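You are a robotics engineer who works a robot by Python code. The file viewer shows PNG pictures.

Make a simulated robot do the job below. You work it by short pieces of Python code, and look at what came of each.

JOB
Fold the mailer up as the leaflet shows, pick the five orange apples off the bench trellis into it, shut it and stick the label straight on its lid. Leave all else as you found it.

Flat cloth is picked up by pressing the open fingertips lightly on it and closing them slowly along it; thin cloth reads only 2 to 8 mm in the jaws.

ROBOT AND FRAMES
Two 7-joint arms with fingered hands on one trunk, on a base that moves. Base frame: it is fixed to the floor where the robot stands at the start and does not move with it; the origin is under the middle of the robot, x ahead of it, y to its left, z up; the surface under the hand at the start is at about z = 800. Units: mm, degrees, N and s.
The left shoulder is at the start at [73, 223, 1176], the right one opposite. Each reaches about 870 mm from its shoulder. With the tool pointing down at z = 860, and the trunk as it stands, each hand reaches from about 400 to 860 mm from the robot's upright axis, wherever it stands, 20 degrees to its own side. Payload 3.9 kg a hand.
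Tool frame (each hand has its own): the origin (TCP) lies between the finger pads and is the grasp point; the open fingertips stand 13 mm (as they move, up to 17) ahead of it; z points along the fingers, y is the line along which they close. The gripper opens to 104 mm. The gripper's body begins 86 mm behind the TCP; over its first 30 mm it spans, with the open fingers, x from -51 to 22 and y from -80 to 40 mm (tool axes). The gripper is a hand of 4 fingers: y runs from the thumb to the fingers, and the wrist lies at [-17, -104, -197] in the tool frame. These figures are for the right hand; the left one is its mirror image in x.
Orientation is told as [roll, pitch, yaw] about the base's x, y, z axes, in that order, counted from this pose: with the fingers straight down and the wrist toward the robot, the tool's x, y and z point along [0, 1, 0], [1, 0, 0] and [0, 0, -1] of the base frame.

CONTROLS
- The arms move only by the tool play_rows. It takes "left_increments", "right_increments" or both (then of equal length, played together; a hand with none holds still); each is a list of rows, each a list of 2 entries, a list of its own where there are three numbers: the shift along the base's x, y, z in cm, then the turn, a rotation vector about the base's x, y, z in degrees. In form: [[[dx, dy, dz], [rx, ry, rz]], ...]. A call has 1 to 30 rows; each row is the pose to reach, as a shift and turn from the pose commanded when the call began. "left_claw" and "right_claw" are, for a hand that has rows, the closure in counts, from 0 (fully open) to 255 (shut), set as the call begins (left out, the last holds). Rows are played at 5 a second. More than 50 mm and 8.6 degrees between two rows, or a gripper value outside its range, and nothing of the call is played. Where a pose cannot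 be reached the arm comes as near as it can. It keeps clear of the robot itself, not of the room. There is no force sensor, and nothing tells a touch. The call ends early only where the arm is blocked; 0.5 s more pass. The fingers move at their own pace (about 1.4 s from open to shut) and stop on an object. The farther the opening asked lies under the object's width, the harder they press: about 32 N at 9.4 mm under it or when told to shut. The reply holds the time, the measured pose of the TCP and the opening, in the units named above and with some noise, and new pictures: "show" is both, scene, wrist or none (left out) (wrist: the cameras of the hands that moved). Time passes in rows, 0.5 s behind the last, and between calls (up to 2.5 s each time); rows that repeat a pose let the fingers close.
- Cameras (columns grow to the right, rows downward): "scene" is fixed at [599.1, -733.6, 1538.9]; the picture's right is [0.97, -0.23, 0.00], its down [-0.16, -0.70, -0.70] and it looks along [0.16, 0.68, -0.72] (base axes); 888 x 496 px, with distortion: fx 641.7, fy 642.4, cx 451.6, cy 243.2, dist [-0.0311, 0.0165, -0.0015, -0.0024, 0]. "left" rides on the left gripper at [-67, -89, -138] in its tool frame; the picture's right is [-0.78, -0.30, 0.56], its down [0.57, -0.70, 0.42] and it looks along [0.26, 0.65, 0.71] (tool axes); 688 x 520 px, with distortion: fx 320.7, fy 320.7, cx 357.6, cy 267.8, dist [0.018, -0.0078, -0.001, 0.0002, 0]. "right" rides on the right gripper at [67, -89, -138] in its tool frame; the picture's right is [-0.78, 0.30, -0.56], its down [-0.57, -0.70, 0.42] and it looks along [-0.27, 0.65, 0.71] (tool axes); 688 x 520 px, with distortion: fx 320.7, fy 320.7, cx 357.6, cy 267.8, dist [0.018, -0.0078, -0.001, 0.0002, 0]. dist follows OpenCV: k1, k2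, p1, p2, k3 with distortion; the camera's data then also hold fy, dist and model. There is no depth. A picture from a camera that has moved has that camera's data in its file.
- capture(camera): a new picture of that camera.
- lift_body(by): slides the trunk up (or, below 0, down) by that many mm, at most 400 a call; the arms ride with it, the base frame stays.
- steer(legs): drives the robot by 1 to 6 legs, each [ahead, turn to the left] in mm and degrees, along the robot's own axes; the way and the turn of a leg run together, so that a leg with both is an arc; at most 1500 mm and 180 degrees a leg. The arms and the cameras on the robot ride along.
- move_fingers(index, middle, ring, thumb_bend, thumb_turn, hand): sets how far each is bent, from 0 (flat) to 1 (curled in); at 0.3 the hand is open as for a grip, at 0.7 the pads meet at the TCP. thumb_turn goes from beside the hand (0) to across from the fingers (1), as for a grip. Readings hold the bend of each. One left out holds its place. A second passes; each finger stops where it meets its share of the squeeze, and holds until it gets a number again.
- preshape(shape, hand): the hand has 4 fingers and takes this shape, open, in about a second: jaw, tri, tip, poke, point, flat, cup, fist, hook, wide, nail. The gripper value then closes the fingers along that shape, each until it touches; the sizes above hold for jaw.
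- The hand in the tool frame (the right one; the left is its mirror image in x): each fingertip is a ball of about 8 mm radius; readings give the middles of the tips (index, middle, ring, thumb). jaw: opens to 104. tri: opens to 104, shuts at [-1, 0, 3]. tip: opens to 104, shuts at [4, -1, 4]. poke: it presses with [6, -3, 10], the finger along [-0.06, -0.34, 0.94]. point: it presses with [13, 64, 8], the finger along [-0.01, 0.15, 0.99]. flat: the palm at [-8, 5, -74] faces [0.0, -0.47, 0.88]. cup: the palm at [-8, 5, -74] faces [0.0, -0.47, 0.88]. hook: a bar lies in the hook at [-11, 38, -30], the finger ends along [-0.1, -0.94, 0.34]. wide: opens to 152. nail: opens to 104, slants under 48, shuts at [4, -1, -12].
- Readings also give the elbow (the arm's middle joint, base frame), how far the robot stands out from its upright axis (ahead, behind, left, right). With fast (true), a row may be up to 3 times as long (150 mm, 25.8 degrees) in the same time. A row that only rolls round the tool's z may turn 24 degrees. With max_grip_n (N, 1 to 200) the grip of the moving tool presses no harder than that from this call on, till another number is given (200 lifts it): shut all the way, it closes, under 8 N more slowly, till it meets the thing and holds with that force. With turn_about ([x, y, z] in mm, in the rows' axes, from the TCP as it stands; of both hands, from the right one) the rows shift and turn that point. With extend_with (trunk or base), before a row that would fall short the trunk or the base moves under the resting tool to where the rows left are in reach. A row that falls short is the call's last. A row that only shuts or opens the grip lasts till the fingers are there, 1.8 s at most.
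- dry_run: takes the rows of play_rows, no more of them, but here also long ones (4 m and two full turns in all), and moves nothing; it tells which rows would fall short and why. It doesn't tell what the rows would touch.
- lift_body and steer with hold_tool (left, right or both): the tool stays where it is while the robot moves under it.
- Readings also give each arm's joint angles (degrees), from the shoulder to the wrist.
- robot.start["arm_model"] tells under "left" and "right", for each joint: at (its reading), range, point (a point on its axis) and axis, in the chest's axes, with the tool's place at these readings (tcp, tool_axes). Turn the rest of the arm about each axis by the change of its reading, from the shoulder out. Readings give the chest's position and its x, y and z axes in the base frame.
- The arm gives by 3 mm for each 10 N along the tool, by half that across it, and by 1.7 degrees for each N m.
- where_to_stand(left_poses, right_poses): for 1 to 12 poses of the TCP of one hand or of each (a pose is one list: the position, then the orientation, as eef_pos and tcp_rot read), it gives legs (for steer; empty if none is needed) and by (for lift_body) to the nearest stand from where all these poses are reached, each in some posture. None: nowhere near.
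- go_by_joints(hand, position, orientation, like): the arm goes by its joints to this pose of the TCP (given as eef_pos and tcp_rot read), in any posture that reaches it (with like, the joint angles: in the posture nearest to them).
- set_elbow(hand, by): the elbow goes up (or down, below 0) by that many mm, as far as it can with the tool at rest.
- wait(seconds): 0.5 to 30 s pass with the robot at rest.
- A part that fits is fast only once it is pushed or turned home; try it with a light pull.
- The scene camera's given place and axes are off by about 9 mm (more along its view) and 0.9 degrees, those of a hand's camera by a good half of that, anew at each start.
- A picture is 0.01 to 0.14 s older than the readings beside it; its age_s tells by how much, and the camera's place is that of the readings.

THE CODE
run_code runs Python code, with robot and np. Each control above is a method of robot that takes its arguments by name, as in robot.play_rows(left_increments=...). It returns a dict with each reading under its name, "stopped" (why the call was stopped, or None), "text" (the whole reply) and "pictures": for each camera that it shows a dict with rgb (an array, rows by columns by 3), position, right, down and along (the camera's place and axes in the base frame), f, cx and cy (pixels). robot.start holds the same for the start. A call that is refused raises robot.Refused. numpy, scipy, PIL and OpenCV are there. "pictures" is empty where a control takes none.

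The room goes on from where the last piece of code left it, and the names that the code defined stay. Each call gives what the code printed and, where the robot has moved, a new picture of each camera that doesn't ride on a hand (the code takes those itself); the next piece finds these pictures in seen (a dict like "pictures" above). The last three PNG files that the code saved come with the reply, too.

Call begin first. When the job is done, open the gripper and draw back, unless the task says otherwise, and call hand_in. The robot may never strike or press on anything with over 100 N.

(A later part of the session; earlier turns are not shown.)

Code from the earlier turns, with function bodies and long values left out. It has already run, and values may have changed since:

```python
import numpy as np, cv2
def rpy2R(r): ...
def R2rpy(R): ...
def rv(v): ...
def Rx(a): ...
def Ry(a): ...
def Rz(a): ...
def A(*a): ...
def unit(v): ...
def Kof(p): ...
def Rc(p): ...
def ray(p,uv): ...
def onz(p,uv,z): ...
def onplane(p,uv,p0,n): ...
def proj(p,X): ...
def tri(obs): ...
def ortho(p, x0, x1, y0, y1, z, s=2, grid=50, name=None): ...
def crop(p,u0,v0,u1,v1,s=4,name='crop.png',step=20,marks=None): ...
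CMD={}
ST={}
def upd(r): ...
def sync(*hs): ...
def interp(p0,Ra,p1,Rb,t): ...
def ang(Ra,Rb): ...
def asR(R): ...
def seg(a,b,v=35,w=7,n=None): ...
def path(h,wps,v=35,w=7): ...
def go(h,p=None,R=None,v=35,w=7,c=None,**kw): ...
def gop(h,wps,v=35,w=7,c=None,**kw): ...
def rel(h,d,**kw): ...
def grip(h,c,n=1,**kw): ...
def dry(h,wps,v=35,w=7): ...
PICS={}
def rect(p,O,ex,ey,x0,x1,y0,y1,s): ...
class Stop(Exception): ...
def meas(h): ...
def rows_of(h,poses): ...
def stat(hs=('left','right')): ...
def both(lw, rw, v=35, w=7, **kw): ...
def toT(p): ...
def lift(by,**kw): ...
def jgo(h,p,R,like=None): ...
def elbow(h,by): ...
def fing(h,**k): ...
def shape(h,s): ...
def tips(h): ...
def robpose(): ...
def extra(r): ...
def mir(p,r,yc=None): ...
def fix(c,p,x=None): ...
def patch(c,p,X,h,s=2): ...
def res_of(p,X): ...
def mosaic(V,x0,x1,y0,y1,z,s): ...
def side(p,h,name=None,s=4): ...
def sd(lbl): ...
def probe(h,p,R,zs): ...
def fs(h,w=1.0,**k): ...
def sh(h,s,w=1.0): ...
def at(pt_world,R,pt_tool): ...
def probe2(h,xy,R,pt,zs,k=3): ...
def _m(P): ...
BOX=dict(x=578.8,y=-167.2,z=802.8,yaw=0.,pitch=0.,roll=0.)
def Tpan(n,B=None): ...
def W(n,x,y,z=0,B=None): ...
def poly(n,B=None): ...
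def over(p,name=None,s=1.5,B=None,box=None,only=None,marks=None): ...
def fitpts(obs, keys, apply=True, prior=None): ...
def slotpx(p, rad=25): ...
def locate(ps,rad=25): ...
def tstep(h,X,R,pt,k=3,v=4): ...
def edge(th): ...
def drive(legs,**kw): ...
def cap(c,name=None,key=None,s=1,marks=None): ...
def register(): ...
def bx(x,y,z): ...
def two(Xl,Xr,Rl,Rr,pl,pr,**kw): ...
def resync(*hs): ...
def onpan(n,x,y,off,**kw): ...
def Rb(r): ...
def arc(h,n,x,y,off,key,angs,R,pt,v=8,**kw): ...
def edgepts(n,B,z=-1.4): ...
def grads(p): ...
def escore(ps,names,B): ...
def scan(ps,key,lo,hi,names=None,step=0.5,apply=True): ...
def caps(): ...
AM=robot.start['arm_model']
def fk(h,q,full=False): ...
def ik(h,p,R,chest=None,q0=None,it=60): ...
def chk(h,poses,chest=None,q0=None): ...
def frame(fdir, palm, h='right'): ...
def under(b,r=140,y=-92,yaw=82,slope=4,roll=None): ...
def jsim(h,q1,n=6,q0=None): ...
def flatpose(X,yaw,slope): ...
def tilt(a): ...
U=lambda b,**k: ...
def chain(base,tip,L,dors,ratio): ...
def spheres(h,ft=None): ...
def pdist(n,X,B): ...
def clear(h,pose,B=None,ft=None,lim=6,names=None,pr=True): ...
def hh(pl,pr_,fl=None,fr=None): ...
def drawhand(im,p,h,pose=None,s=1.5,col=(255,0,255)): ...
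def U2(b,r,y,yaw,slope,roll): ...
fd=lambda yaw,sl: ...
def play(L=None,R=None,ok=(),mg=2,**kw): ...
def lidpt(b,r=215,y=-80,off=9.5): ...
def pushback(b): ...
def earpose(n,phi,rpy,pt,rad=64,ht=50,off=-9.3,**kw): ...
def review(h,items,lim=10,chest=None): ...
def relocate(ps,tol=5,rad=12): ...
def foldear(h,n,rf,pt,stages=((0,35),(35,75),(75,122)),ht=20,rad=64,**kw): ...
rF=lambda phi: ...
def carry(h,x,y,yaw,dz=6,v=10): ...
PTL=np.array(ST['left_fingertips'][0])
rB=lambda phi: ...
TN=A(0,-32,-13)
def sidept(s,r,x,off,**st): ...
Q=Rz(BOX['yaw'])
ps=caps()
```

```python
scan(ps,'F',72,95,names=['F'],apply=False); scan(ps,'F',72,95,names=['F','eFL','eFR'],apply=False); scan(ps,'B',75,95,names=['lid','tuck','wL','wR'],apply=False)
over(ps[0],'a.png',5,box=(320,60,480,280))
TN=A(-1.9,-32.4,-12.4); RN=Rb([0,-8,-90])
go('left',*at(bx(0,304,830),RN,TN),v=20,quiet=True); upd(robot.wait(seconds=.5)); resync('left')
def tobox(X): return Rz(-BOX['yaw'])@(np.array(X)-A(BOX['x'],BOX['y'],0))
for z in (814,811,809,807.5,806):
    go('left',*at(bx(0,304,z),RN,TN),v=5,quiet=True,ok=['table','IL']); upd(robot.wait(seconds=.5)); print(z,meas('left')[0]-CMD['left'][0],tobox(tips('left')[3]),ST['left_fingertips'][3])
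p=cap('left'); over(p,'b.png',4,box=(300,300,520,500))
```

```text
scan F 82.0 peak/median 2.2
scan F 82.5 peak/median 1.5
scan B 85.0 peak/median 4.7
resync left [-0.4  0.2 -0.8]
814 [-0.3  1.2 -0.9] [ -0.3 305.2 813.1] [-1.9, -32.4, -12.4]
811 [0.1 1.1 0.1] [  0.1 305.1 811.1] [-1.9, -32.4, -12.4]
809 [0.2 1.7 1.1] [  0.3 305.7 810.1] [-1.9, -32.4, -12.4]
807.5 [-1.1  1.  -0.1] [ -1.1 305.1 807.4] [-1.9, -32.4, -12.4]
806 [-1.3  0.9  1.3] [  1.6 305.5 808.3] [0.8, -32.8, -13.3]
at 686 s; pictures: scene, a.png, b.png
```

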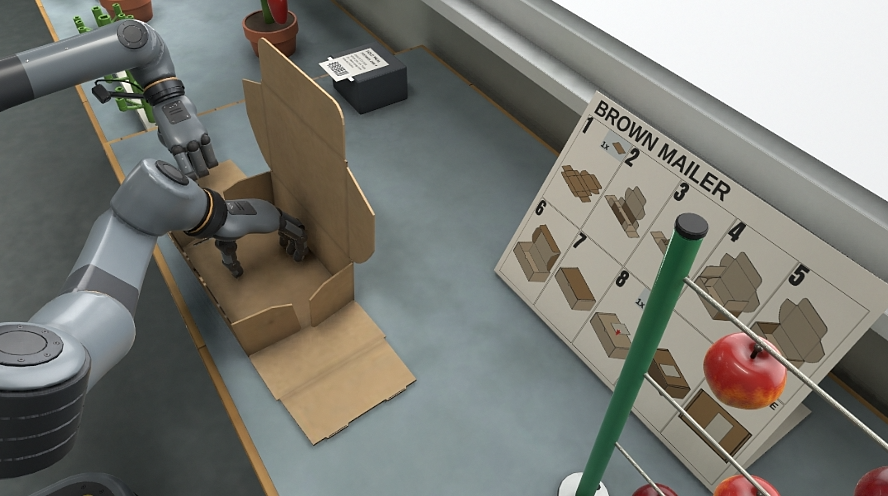

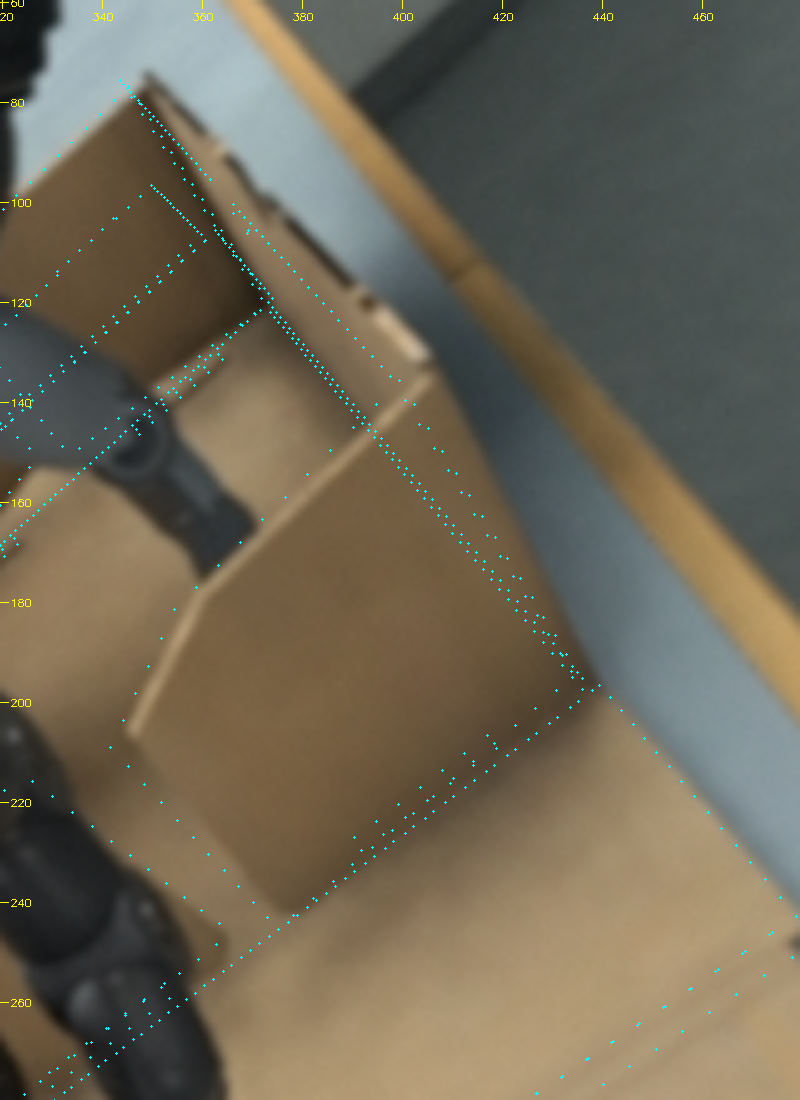

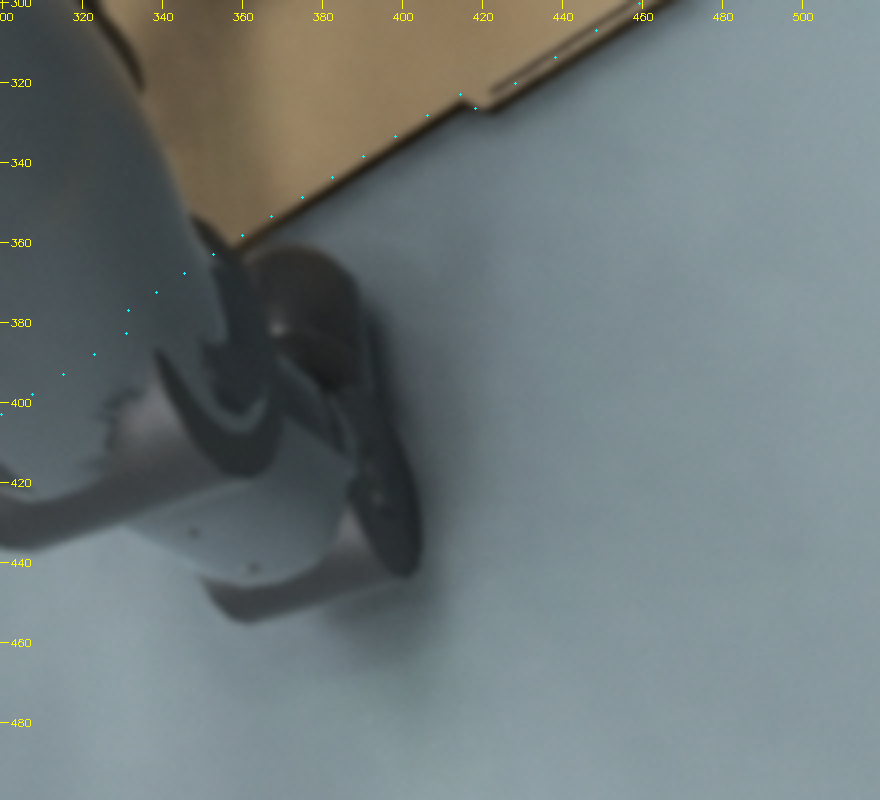

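```python
BOX['F']=82.
OKL=['table','IL','SL','spL']
go('left',*at(bx(0,304,807),RN,TN),v=3,quiet=True,ok=OKL)
for y in (296,292,289,287):
    go('left',*at(bx(0,y,807),RN,TN),v=3,quiet=True,ok=OKL); print(y,meas('left')[0]-CMD['left'][0],tobox(tips('left')[3]),ST['left_fingertips'][3])
gop('left',[at(bx(0,287-dz**2/280,807+dz),RN,TN) for dz in (4,8,12,16,20,24)],v=4,ok=OKL)
print(tobox(tips('left')[3]),ST['left_fingertips'][3])
ps=caps(); relocate(ps); over(ps[0],'b.png',1.5)
```

```text
296 [-0.9  1.4  1. ] [  0.7 297.5 808.7] [-0.4, -32.4, -12.8]
292 [0.  2.2 0.8] [  1.3 293.9 808.2] [-0.8, -32.1, -12.7]
289 [-0.7  4.7  1.2] [  0.5 294.8 808.9] [-1.1, -33.5, -13.1]
287 [-0.4  5.2  3.2] [  1.1 292.9 809.9] [-0.8, -33.2, -11.9]
  L p=[431.4  50.  823.4] rpy=[  0.2  -7.7 -85.9] err=[-0.3  3.7  0.2] aerr=0.4 gap=46.5 j=[23, 32, -7, 80, 78, -88, -74] elb=[85, 172, 1010] t=691.9
[  1.6 289.  832.1] [-0.3, -32.7, -13.2]
fit {'x': 447.7, 'y': -206.9, 'yaw': 3.9} res [-0.2  0.5  0.3 -0.1 -1.2  0.2]
at 692 s; pictures: scene, b.png
```

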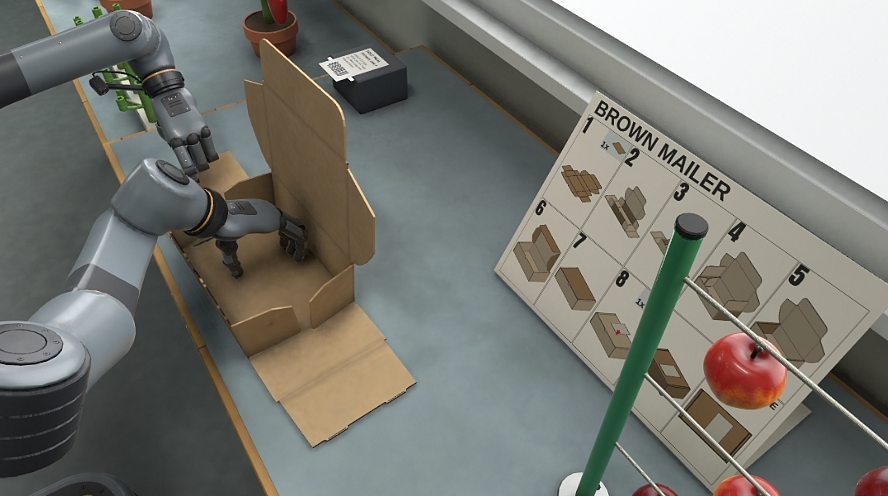

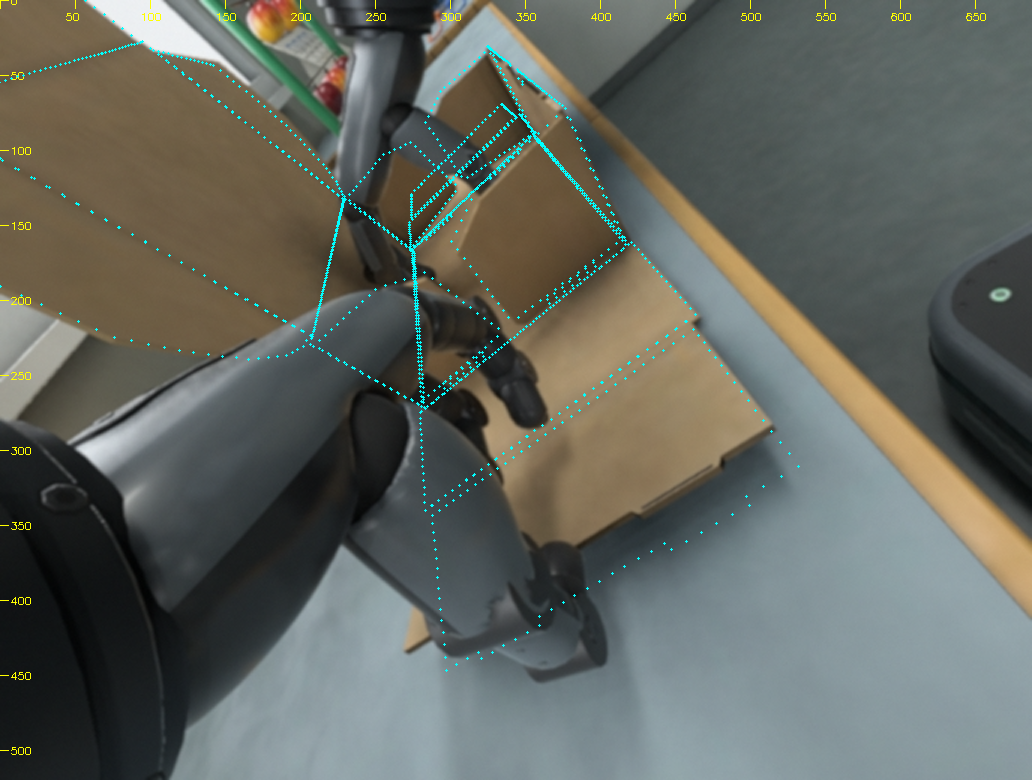

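```python
def pol(s,r,a,x=0):
    sg=1 if s=='L' else -1
    return bx(x,sg*(126+r*np.cos(np.radians(a))),801.6+r*np.sin(np.radians(a)))
def topol(s,X):
    q=tobox(X); sg=1 if s=='L' else -1; y=sg*q[1]-126; z=q[2]-801.6
    return np.round([q[0],np.hypot(y,z),np.degrees(np.arctan2(z,y))],1)
print(topol('L',CMD['left'][0]+CMD['left'][1]@TN),topol('L',tips('left')[3]))
gop('left',[at(pol('L',r,a),Rb([0,-th,-90]),TN) for r,a,th in ((165,12,16),(165.5,14,24),(166,16,32),(166,19,40),(165.5,24,40),(164.5,30,40))],v=6,w=3,ok=OKL)
print(topol('L',tips('left')[3]),ST['left_fingertips'][3])
ps=caps(); relocate(ps); BOX.update(SL=22,spL=7,IL=6); over(ps[0],'b.png',1.5); over(ps[1],'c.png',1.5)
```

```text
[ -0.9 164.2  10.3] [  0.7 168.4  10.4]
  L p=[432.9  29.4 895.3] rpy=[ -0.1 -40.  -85.9] err=[-0.7  1.1  0.1] aerr=0.2 gap=46.9 j=[24, 28, 9, 71, 101, -96, -81] elb=[93, 161, 1004] t=695.9
[  0.8 166.4  29.8] [-0.3, -32.7, -13.2]
fit {'x': 449.0, 'y': -208.5, 'yaw': 3.9} res [ 0.2 -0.5 -0.3  0.2  0.8 -0.1]
at 696 s; pictures: scene, b.png, c.png
```

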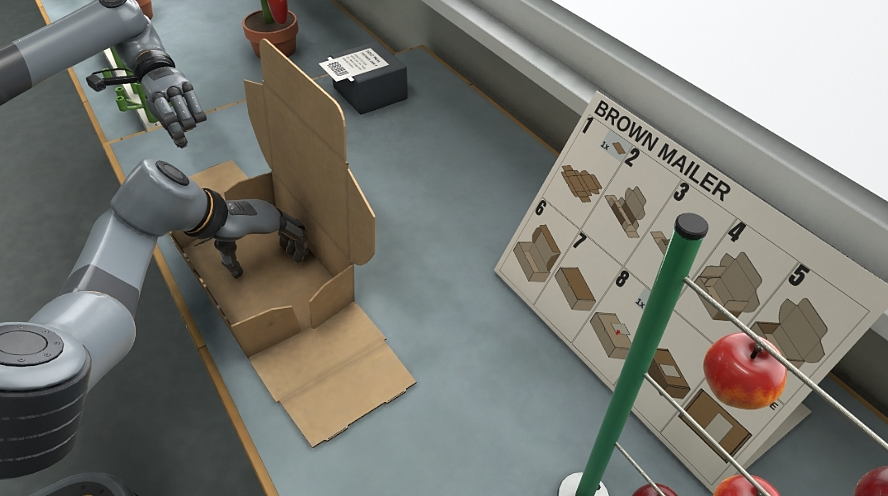

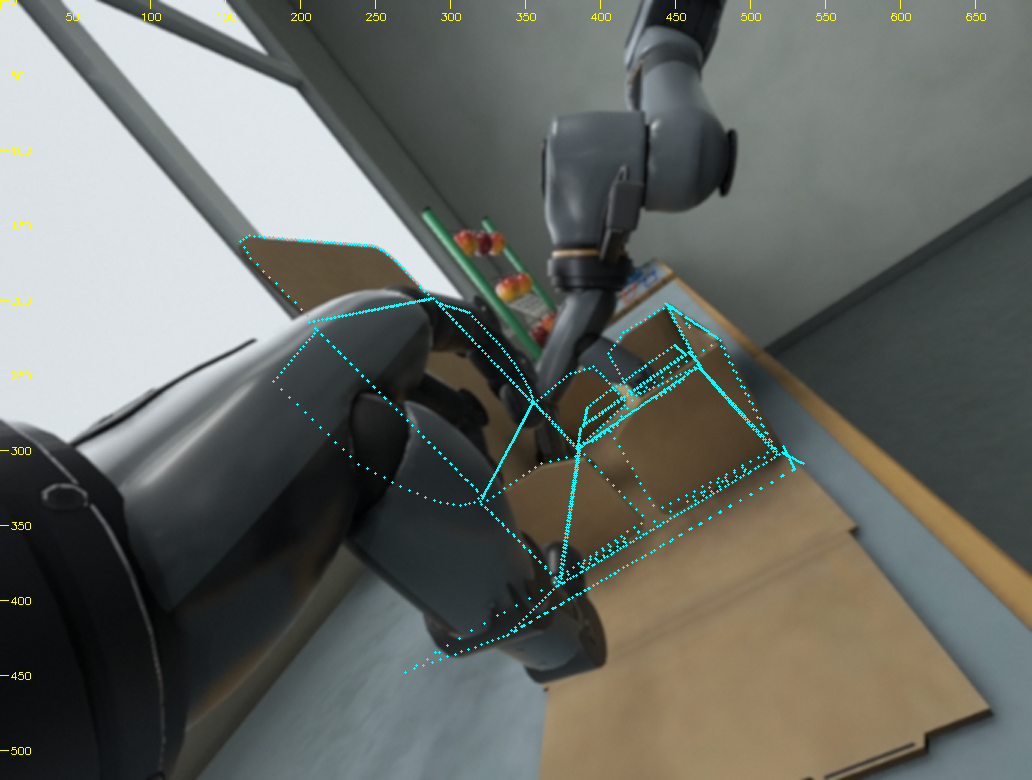

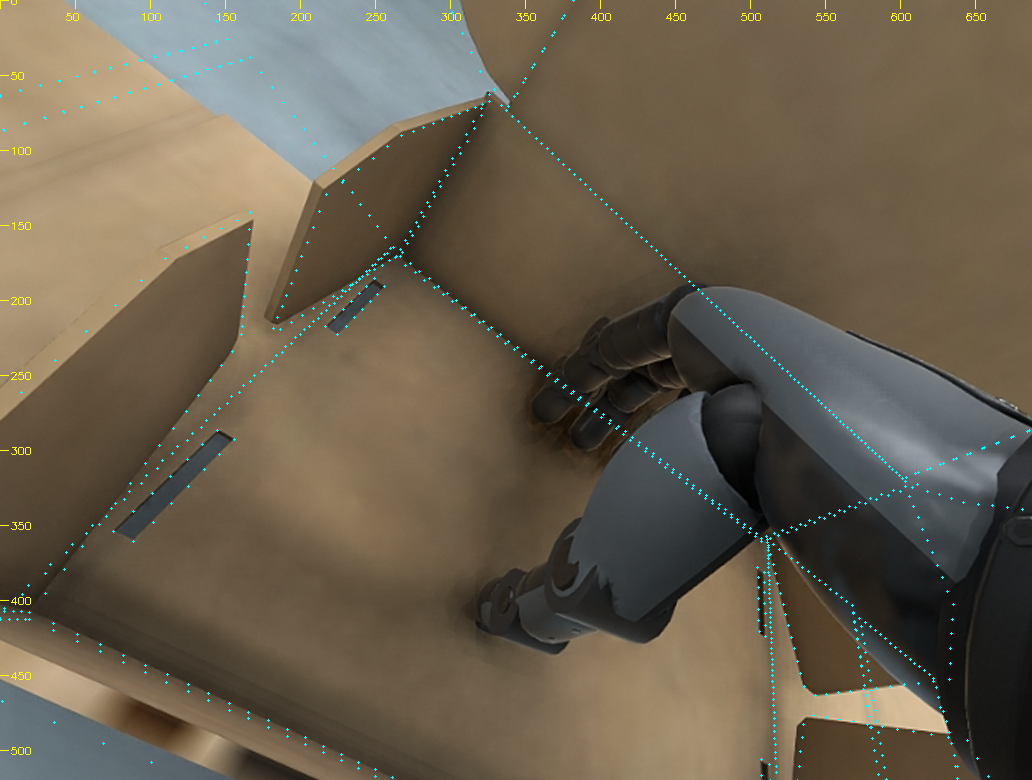

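```python
BOX.update(SL=0,spL=0,IL=0); RN=Rb([0,-8,-90]); TN=A(-.5,-32.6,-13)
gop('left',[at(bx(0,304,850),RN,TN),at(bx(0,304,815),RN,TN)],v=20,quiet=True)
ps=caps(); relocate(ps); scan(ps,'SL',-3,20,names=['SL','IL'],apply=False)
go('left',*at(bx(0,302,807),RN,TN),v=3,quiet=True,ok=OKL)
go('left',*at(bx(0,288.5,807),RN,TN),v=3,quiet=True,ok=OKL); print(meas('left')[0]-CMD['left'][0],tobox(tips('left')[3]))
r=162.6
for a in (4,7,10,13,16,19,22,25,28,31,34,37,40):
    go('left',*at(pol('L',r,a),RN,TN),v=4,quiet=True,ok=OKL)
    m=topol('L',tips('left')[3]); e=m[1]-r; print(a,round(r,1),m,ST['left_fingertips'][3])
    r+=np.clip((e-4.2)*0.6,-1.5,0.5)-a*0.02
ps=caps(); relocate(ps,tol=8); BOX.update(SL=27,spL=13,IL=12); over(ps[0],'b.png',1.5); over(ps[1],'c.png',1.5)
```

```text
fit {'x': 447.3, 'y': -206.5, 'yaw': 3.8} res [-0.  -0.7  0.   0.3  0.2  0.1]
scan SL 0.5 peak/median 1.6
[-2.   4.7  3.2] [ -3.1 294.6 809.4]
4 162.6 [ -1.8 168.6   2.9] [-1.3, -33.5, -11.6]
7 163.0 [ -0.5 167.5   6.5] [-0.2, -30.9, -13.1]
10 163.0 [ -1.  166.9  10. ] [-0.5, -31.4, -13.7]
13 162.6 [ -1.2 166.8  12.8] [-0.5, -31.4, -13.7]
16 162.4 [ -0.4 165.5  15.9] [-0.2, -32.3, -12.9]
19 161.4 [ -1.1 165.2  18.5] [-1.4, -32.5, -13.0]
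22 160.8 [ -0.4 163.6  20.9] [0.1, -32.8, -11.0]
25 159.5 [ -0.5 161.5  24.6] [0.0, -31.7, -12.3]
28 157.7 [ -0.6 157.4  27.9] [0.0, -31.7, -12.3]
31 155.6 [  0.3 155.6  30.7] [0.0, -31.7, -12.3]
34 153.5 [  0.8 152.1  34. ] [0.0, -31.7, -12.3]
37 151.3 [ -0.7 149.8  36.9] [0.0, -31.7, -12.3]
40 149.1 [  0.5 147.7  40.2] [0.0, -31.7, -12.3]
fit {'x': 447.6, 'y': -206.9, 'yaw': 3.8} res [-0.5 -0.4  0.3  0.1  0.1  0.3]
at 713 s; pictures: scene, b.png, c.png
```

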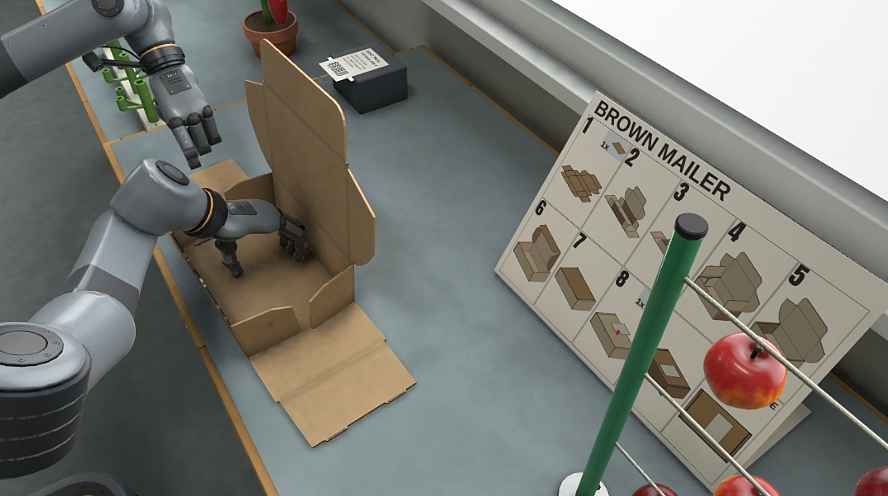

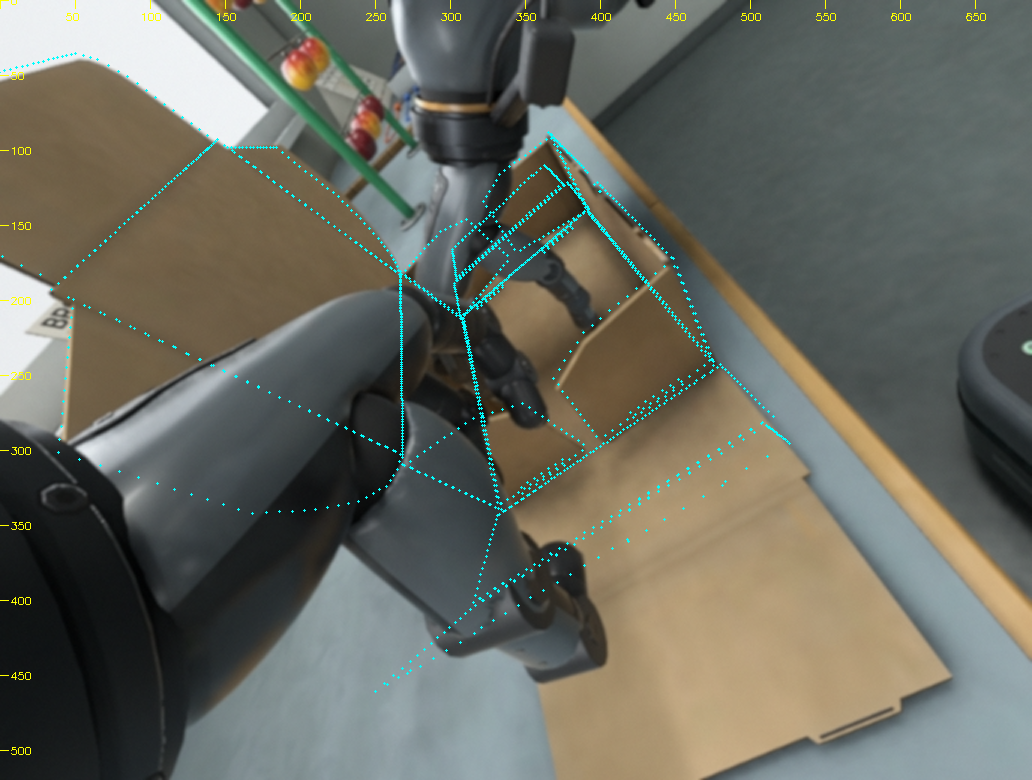

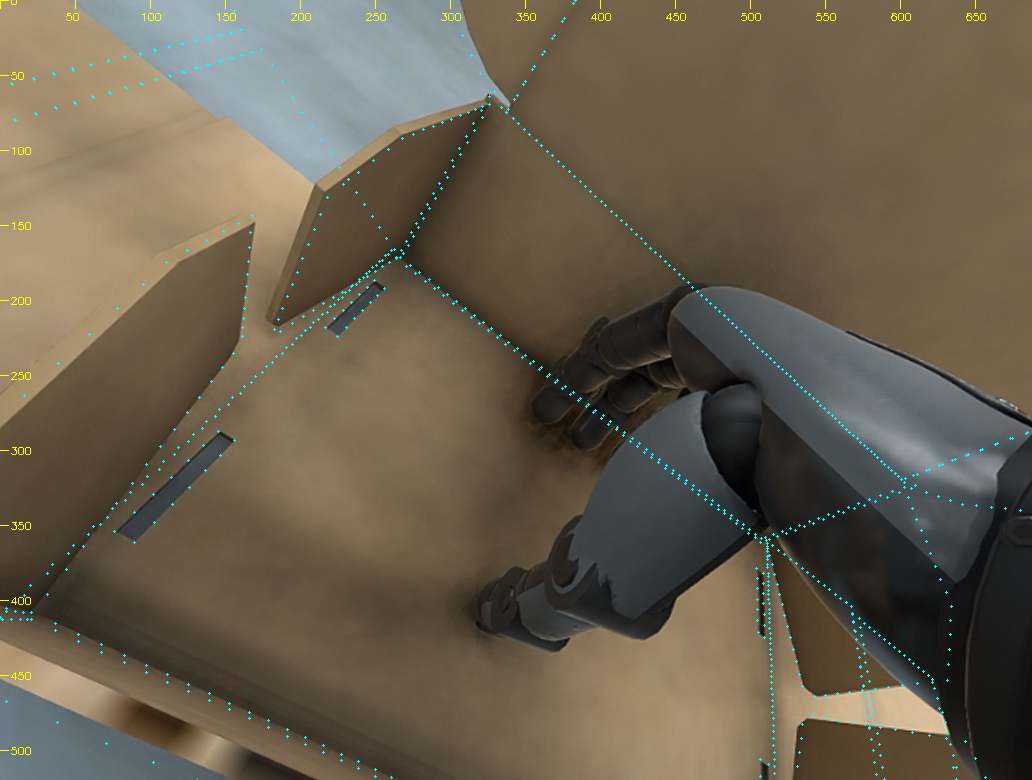

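```python
BOX.update(SL=0,spL=0,IL=0)
gop('left',[at(bx(0,304,880),RN,TN),at(bx(0,304,815),RN,TN)],v=20,quiet=True)
go('left',*at(bx(0,302,807),RN,TN),v=3,quiet=True,ok=OKL)
go('left',*at(bx(0,288.5,807),RN,TN),v=3,quiet=True,ok=OKL); print(meas('left')[0]-CMD['left'][0],tobox(tips('left')[3]))
r=162.6
for a,th in ((4,8),(7,8),(9,12),(9,18),(9,24),(9,30),(9,36),(9,42),(9,48)):
    go('left',*at(pol('L',r,a),Rb([0,-th,-90]),TN),v=4,w=3,quiet=True,ok=OKL)
    m=topol('L',tips('left')[3]); e=m[1]-r; print(a,th,round(r,1),m,ST['left_fingertips'][3])
    r+=np.clip((e-4.5)*0.6,-1.5,0.5)
ps=caps(); relocate(ps,tol=8); BOX.update(SL=6,spL=3,IL=3); over(ps[0],'b.png',1.5)
```

```text
[0.  4.9 1.4] [  0.1 294.  809. ]
4 8 162.6 [ -1.7 165.8   3. ] [-1.9, -33.0, -11.8]
7 8 161.8 [  0.3 166.8   6.6] [0.2, -32.0, -12.5]
9 12 162.1 [  1.4 166.2   9. ] [0.0, -31.4, -13.0]
9 18 161.9 [  1.4 166.4   8.4] [0.2, -32.0, -12.4]
9 24 161.9 [  0.  165.6   8.9] [0.2, -32.0, -12.4]
9 30 161.4 [  0.9 166.5   8.6] [0.2, -33.3, -12.8]
9 36 161.8 [ -0.5 166.1   8.8] [-0.4, -32.7, -13.2]
9 42 161.7 [  0.7 165.2   9.3] [0.5, -31.5, -12.9]
9 48 161.1 [ -0.8 165.6   9.1] [-1.7, -32.4, -13.4]
fit {'x': 448.4, 'y': -208.3, 'yaw': 3.7} res [-0.7  0.1  0.6 -0.  -0.6  0.4]
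at 726 s; pictures: scene, b.png
```

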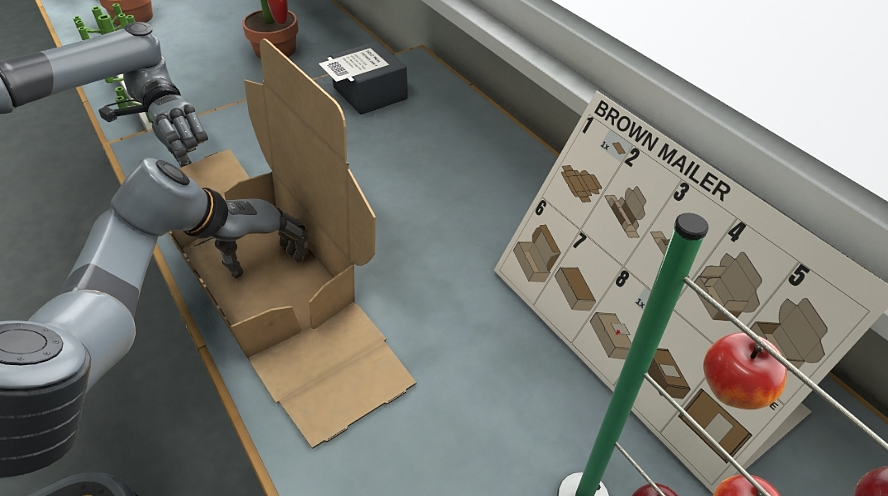

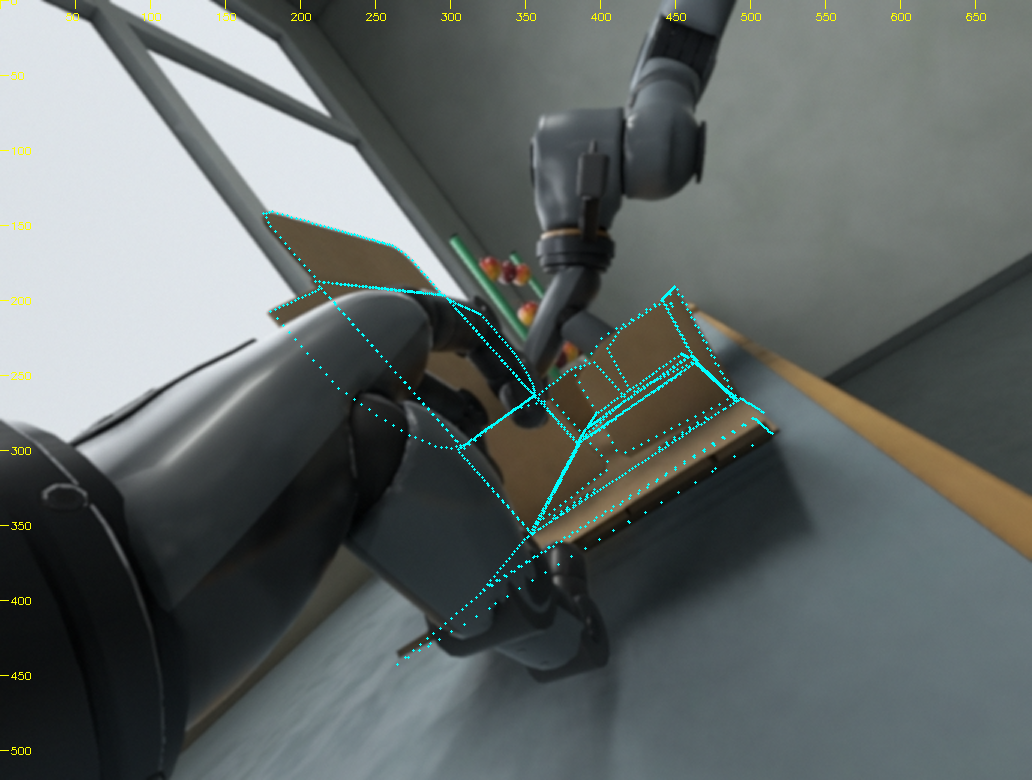

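```python
stat(['left']); r=topol('L',CMD['left'][0]+CMD['left'][1]@TN)[1]
for a,th in ((11,52),(13,56),(16,58),(19,58),(22,58),(25,58),(28,58),(31,58),(34,58),(38,58),(42,58)):
    go('left',*at(pol('L',r,a),Rb([0,-th,-90]),TN),v=4,w=3,quiet=True,ok=OKL)
    m=topol('L',tips('left')[3]); e=m[1]-r; print(a,th,round(r,1),m,ST['left_fingertips'][3])
    r+=np.clip((e-4.5)*0.7,-2.5,0.5)-a*0.03
stat(['left'])
ps=caps(); relocate(ps,tol=8); BOX.update(SL=28,spL=15,IL=14); over(ps[0],'b.png',1.5)
```

```text
L p=[431.4  50.4 842.7] rpy=[  0.1 -47.6 -86.2] err=[0.1 4.2 0.4] aerr=0.4 gap=46.3 j=[32, 28, 10, 45, 103, -102, -98] elb=[125, 153, 1026] t=726.5
11 52 162.5 [ -0.3 164.8  11.1] [0.6, -31.4, -13.4]
13 56 160.6 [  0.5 161.8  13.4] [0.6, -31.4, -13.4]
16 58 157.9 [  0.1 158.6  16.7] [0.6, -31.4, -13.4]
19 58 154.9 [ -2.  156.4  19.2] [-1.2, -32.0, -13.3]
22 58 152.2 [ -0.2 153.5  22. ] [0.4, -32.3, -12.5]
25 58 149.3 [  0.5 149.7  25. ] [0.4, -32.3, -12.5]
28 58 146.1 [ -0.5 147.2  28.1] [-1.0, -31.8, -12.8]
31 58 142.9 [ -0.7 143.5  30.9] [0.0, -32.1, -12.5]
34 58 139.4 [ -1.2 140.3  34.1] [-1.4, -32.5, -12.6]
38 58 135.9 [  1.4 135.8  37.8] [0.7, -33.2, -12.6]
42 58 132.3 [ -0.1 137.5  41.1] [-1.1, -32.6, -13.5]
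  L p=[436.4  -7.9 912.4] rpy=[  0.4 -57.7 -86.4] err=[0.2 4.7 1.5] aerr=0.4 gap=47.8 j=[26, 22, 13, 63, 110, -99, -86] elb=[101, 132, 999] t=737.9
fit {'x': 448.8, 'y': -208.2, 'yaw': 3.7} res [-0.9 -0.   0.7 -0.  -0.7  0.5]
at 738 s; pictures: scene, b.png
```

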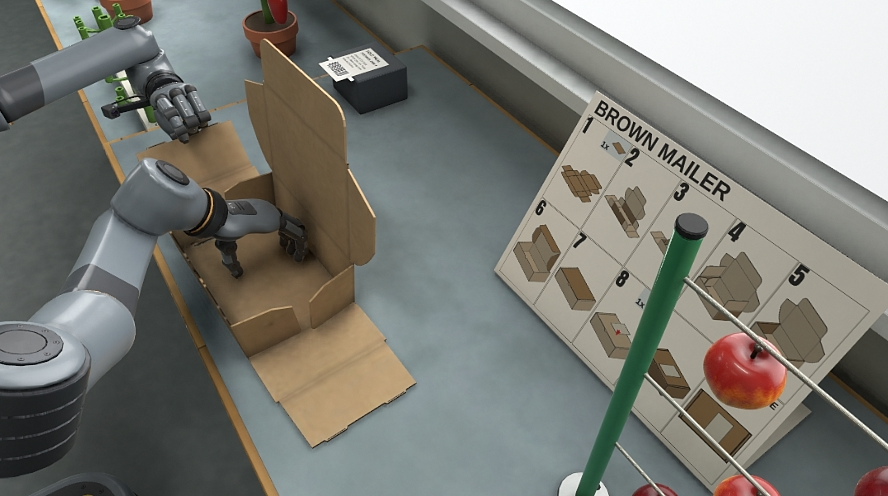

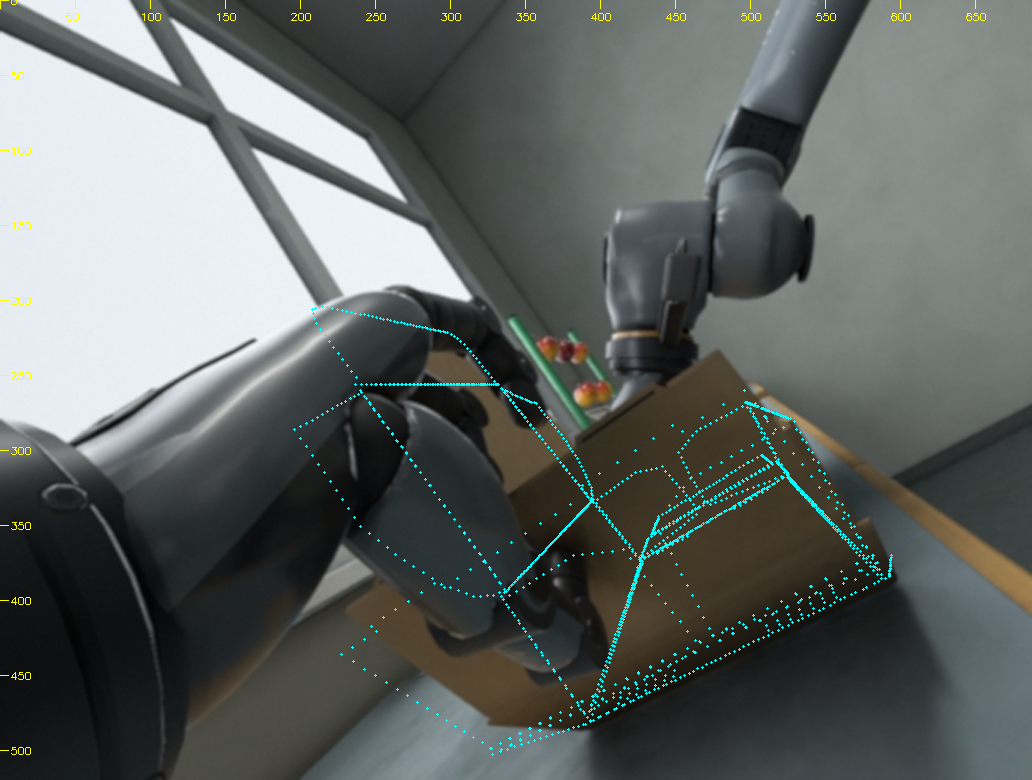

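```python
fitpts([(ps[0],'IL',(-76,287.2),(478,234)),(ps[0],'SL',(-83,204),(580,346)),(ps[2],'IL',(76,287.2),(231,122)),(ps[2],'SL',(83,204),(258,170))],['SL','IL'])
clear('left',meas('left'),lim=15)
over(ps[0],'a.png',1.5); over(ps[1],'b.png',1.5); over(ps[2],'c.png',5,box=(120,80,300,260)); stat()
```

```text
fit {'SL': 36.0, 'IL': 8.9} res [-2.   1.9 -3.5  3.5 -0.5 -2.2 -3.2 -3.8]
    IL:ring2=-2
  L p=[436.4  -7.9 912.4] rpy=[  0.4 -57.7 -86.4] err=[0.2 4.7 1.5] aerr=0.4 gap=47.8 j=[26, 22, 13, 63, 110, -99, -86] elb=[101, 132, 999] t=737.9
  R p=[ 458.4 -184.   815.7] rpy=[ 0.2 -1.3  4.8] err=[-1.1 -0.1  6.3] aerr=0.8 gap=66.1 j=[59, 34, -87, 92, 22, -61, 88] elb=[196, -507, 1104] t=737.9
at 738 s; pictures: a.png, b.png, c.png
```

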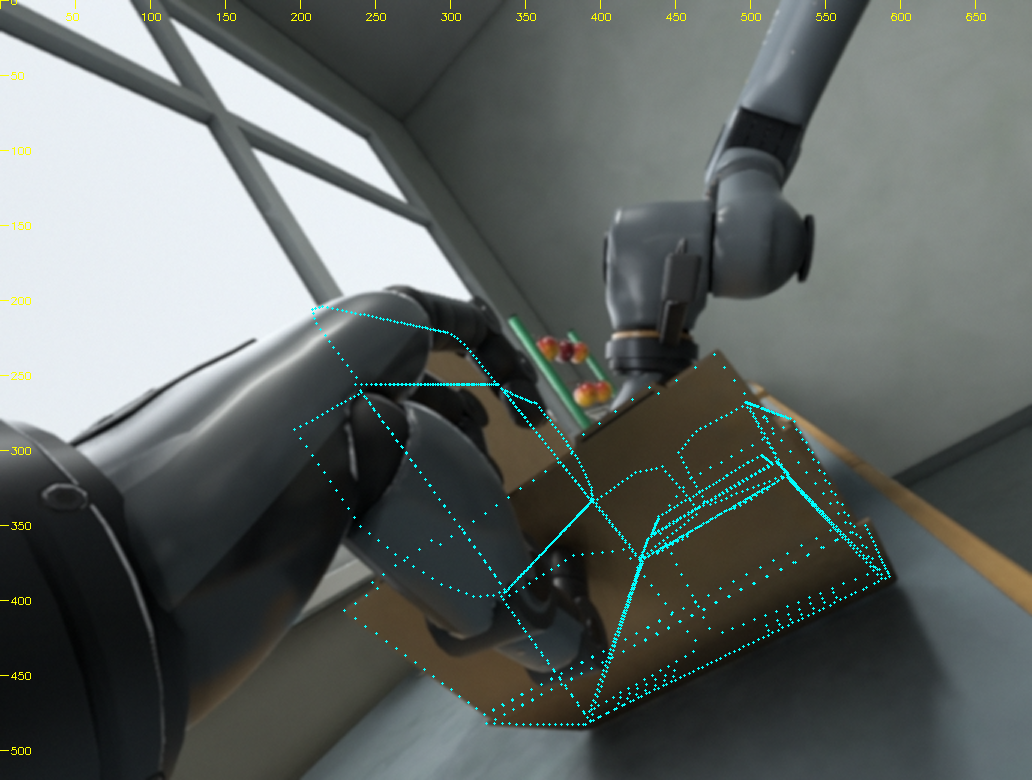

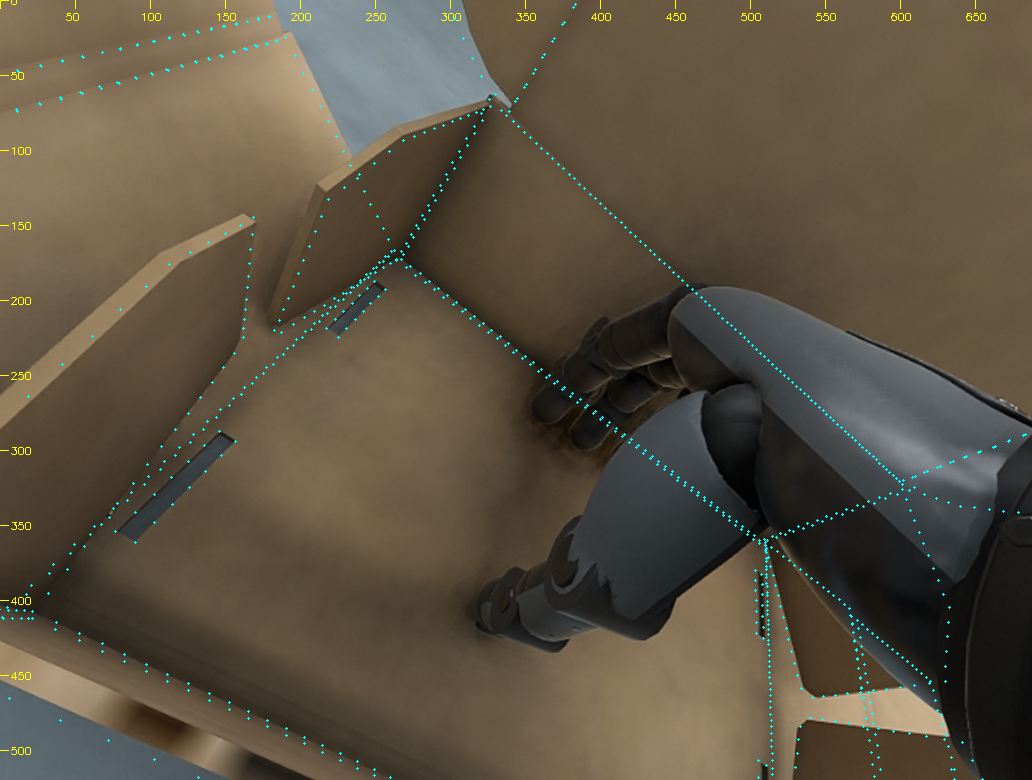

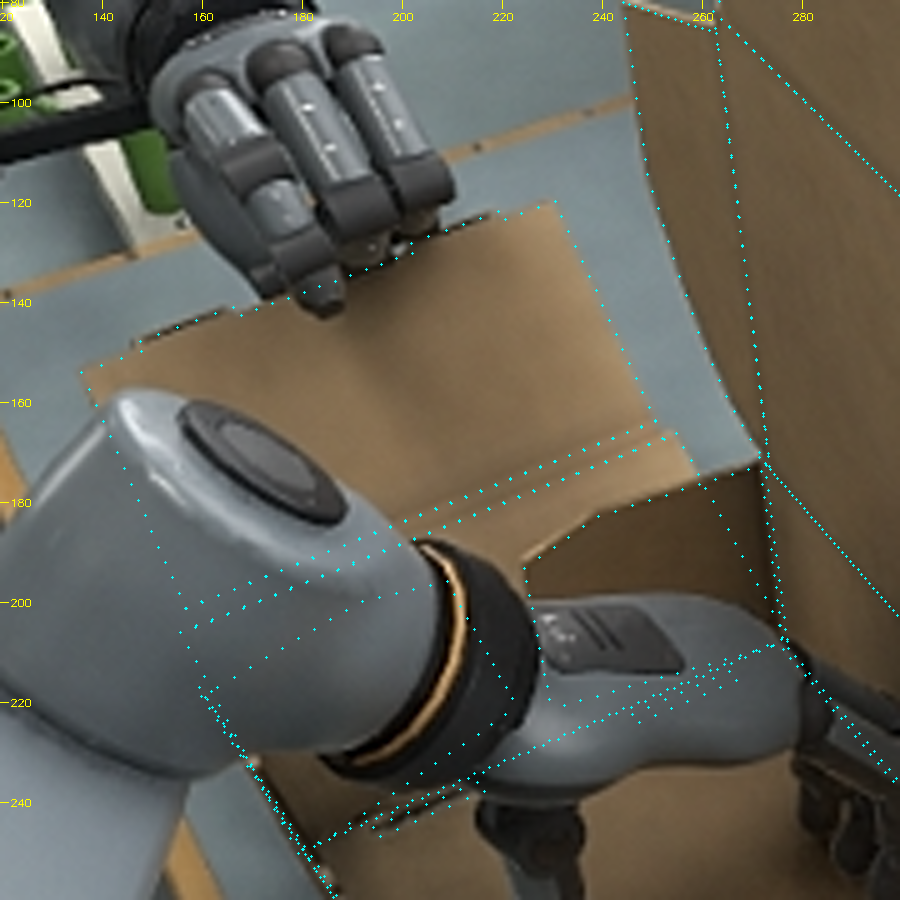

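```python
BOX.update(SL=36,spL=13,IL=11)
def thpose(s,SLa,th,r=61,sp=11,il=9):
    sg=1 if s=='L' else -1; st={'S'+s:SLa,'sp'+s:sp,'I'+s:il}
    return at(sidept(s,r,0,-9.5,**st),Rb([0,-th,-90*sg]),TN*A(sg,1,1)),st
for th in (58,45,30):
    print(th); review('left',[thpose('L',a,th) for a in (34,45,60,75,88)],lim=8)
```

```text
58
{'SL': 34, 'spL': 11, 'IL': 9} IL:th3=0 | L.idx2-R.cam=110 | q [ 27  29   4  60 121 -96 -89] 
{'SL': 45, 'spL': 11, 'IL': 9} IL:th3=0 | L.idx3-R.cam=98 | q [ 25  28   5  67 120 -93 -85] 
{'SL': 60, 'spL': 11, 'IL': 9} IL:th3=0 | L.idx3-R.cam=81 | q [ 24  25   5  74 117 -89 -80] 
{'SL': 75, 'spL': 11, 'IL': 9} IL:th3=1 | L.idx3-R.cam=70 | q [ 24  22   4  78 115 -85 -77] 
{'SL': 88, 'spL': 11, 'IL': 9} IL:th3=1 | L.th2-R.cam=60 | q [ 24  19   2  80 112 -82 -76] 
45
{'SL': 34, 'spL': 11, 'IL': 9} IL:th3=0 | L.idx2-R.cam=98 | q [ 25  34  -2  71 115 -88 -83] 
{'SL': 45, 'spL': 11, 'IL': 9} IL:th3=0 | L.idx2-R.cam=86 | q [ 24  33  -2  76 114 -86 -79] 
{'SL': 60, 'spL': 11, 'IL': 9} IL:th3=0 | L.idx3-R.cam=72 | q [ 24  31  -2  82 112 -83 -74] 
{'SL': 75, 'spL': 11, 'IL': 9} IL:th3=0 | L.idx3-R.cam=63 | q [ 25  28  -4  85 109 -80 -71] 
{'SL': 88, 'spL': 11, 'IL': 9} IL:th3=1 | L.idx2-R.wrist=51 | q [ 26  26  -6  86 106 -77 -69] 
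30
{'SL': 34, 'spL': 11, 'IL': 9} IL:th3=0 | L.idx2-R.cam=89 | q [ 25  39 -10  81 107 -82 -75] 
{'SL': 45, 'spL': 11, 'IL': 9} IL:th3=0 | L.idx2-R.cam=75 | q [ 26  40 -12  85 107 -79 -71] 
{'SL': 60, 'spL': 11, 'IL': 9} IL:th3=0 | L.idx2-R.cam=63 | q [ 27  39 -13  89 106 -77 -66] 
{'SL': 75, 'spL': 11, 'IL': 9} IL:th3=0 | L.idx3-R.cam=58 | q [ 29  37 -15  91 103 -74 -62] 
{'SL': 88, 'spL': 11, 'IL': 9} IL:th3=0 | L.idx2-R.wrist=40 | q [ 30  34 -18  92 100 -72 -60]
at 738 s; pictures: none, as the robot has not moved
```

```python
gop('left',[thpose('L',33,58)[0],thpose('L',42,54)[0],thpose('L',52,50)[0],thpose('L',62,46)[0]],v=6,w=2,ok=OKL)
BOX.update(SL=62,spL=11,IL=9); ps=caps(); relocate(ps); scan(ps,'SL',45,75,names=['SL']); scan(ps,'IL',-5,40,names=['IL'])
over(ps[0],'a.png',1.5); over(ps[1],'b.png',1.5)
```

```text
L p=[439.4 -57.3 950.9] rpy=[  0.  -46.2 -86.4] err=[-0.1  0.5  0.7] aerr=0.2 gap=46.7 j=[24, 23, 6, 82, 103, -89, -72] elb=[93, 135, 993] t=741.7
fit {'x': 448.7, 'y': -208.1, 'yaw': 3.7} res [-0.9 -0.   0.7 -0.  -0.7  0.5]
scan SL 64.0 peak/median 1.5
scan IL 4.0 peak/median 2.3
at 742 s; pictures: scene, a.png, b.png
```

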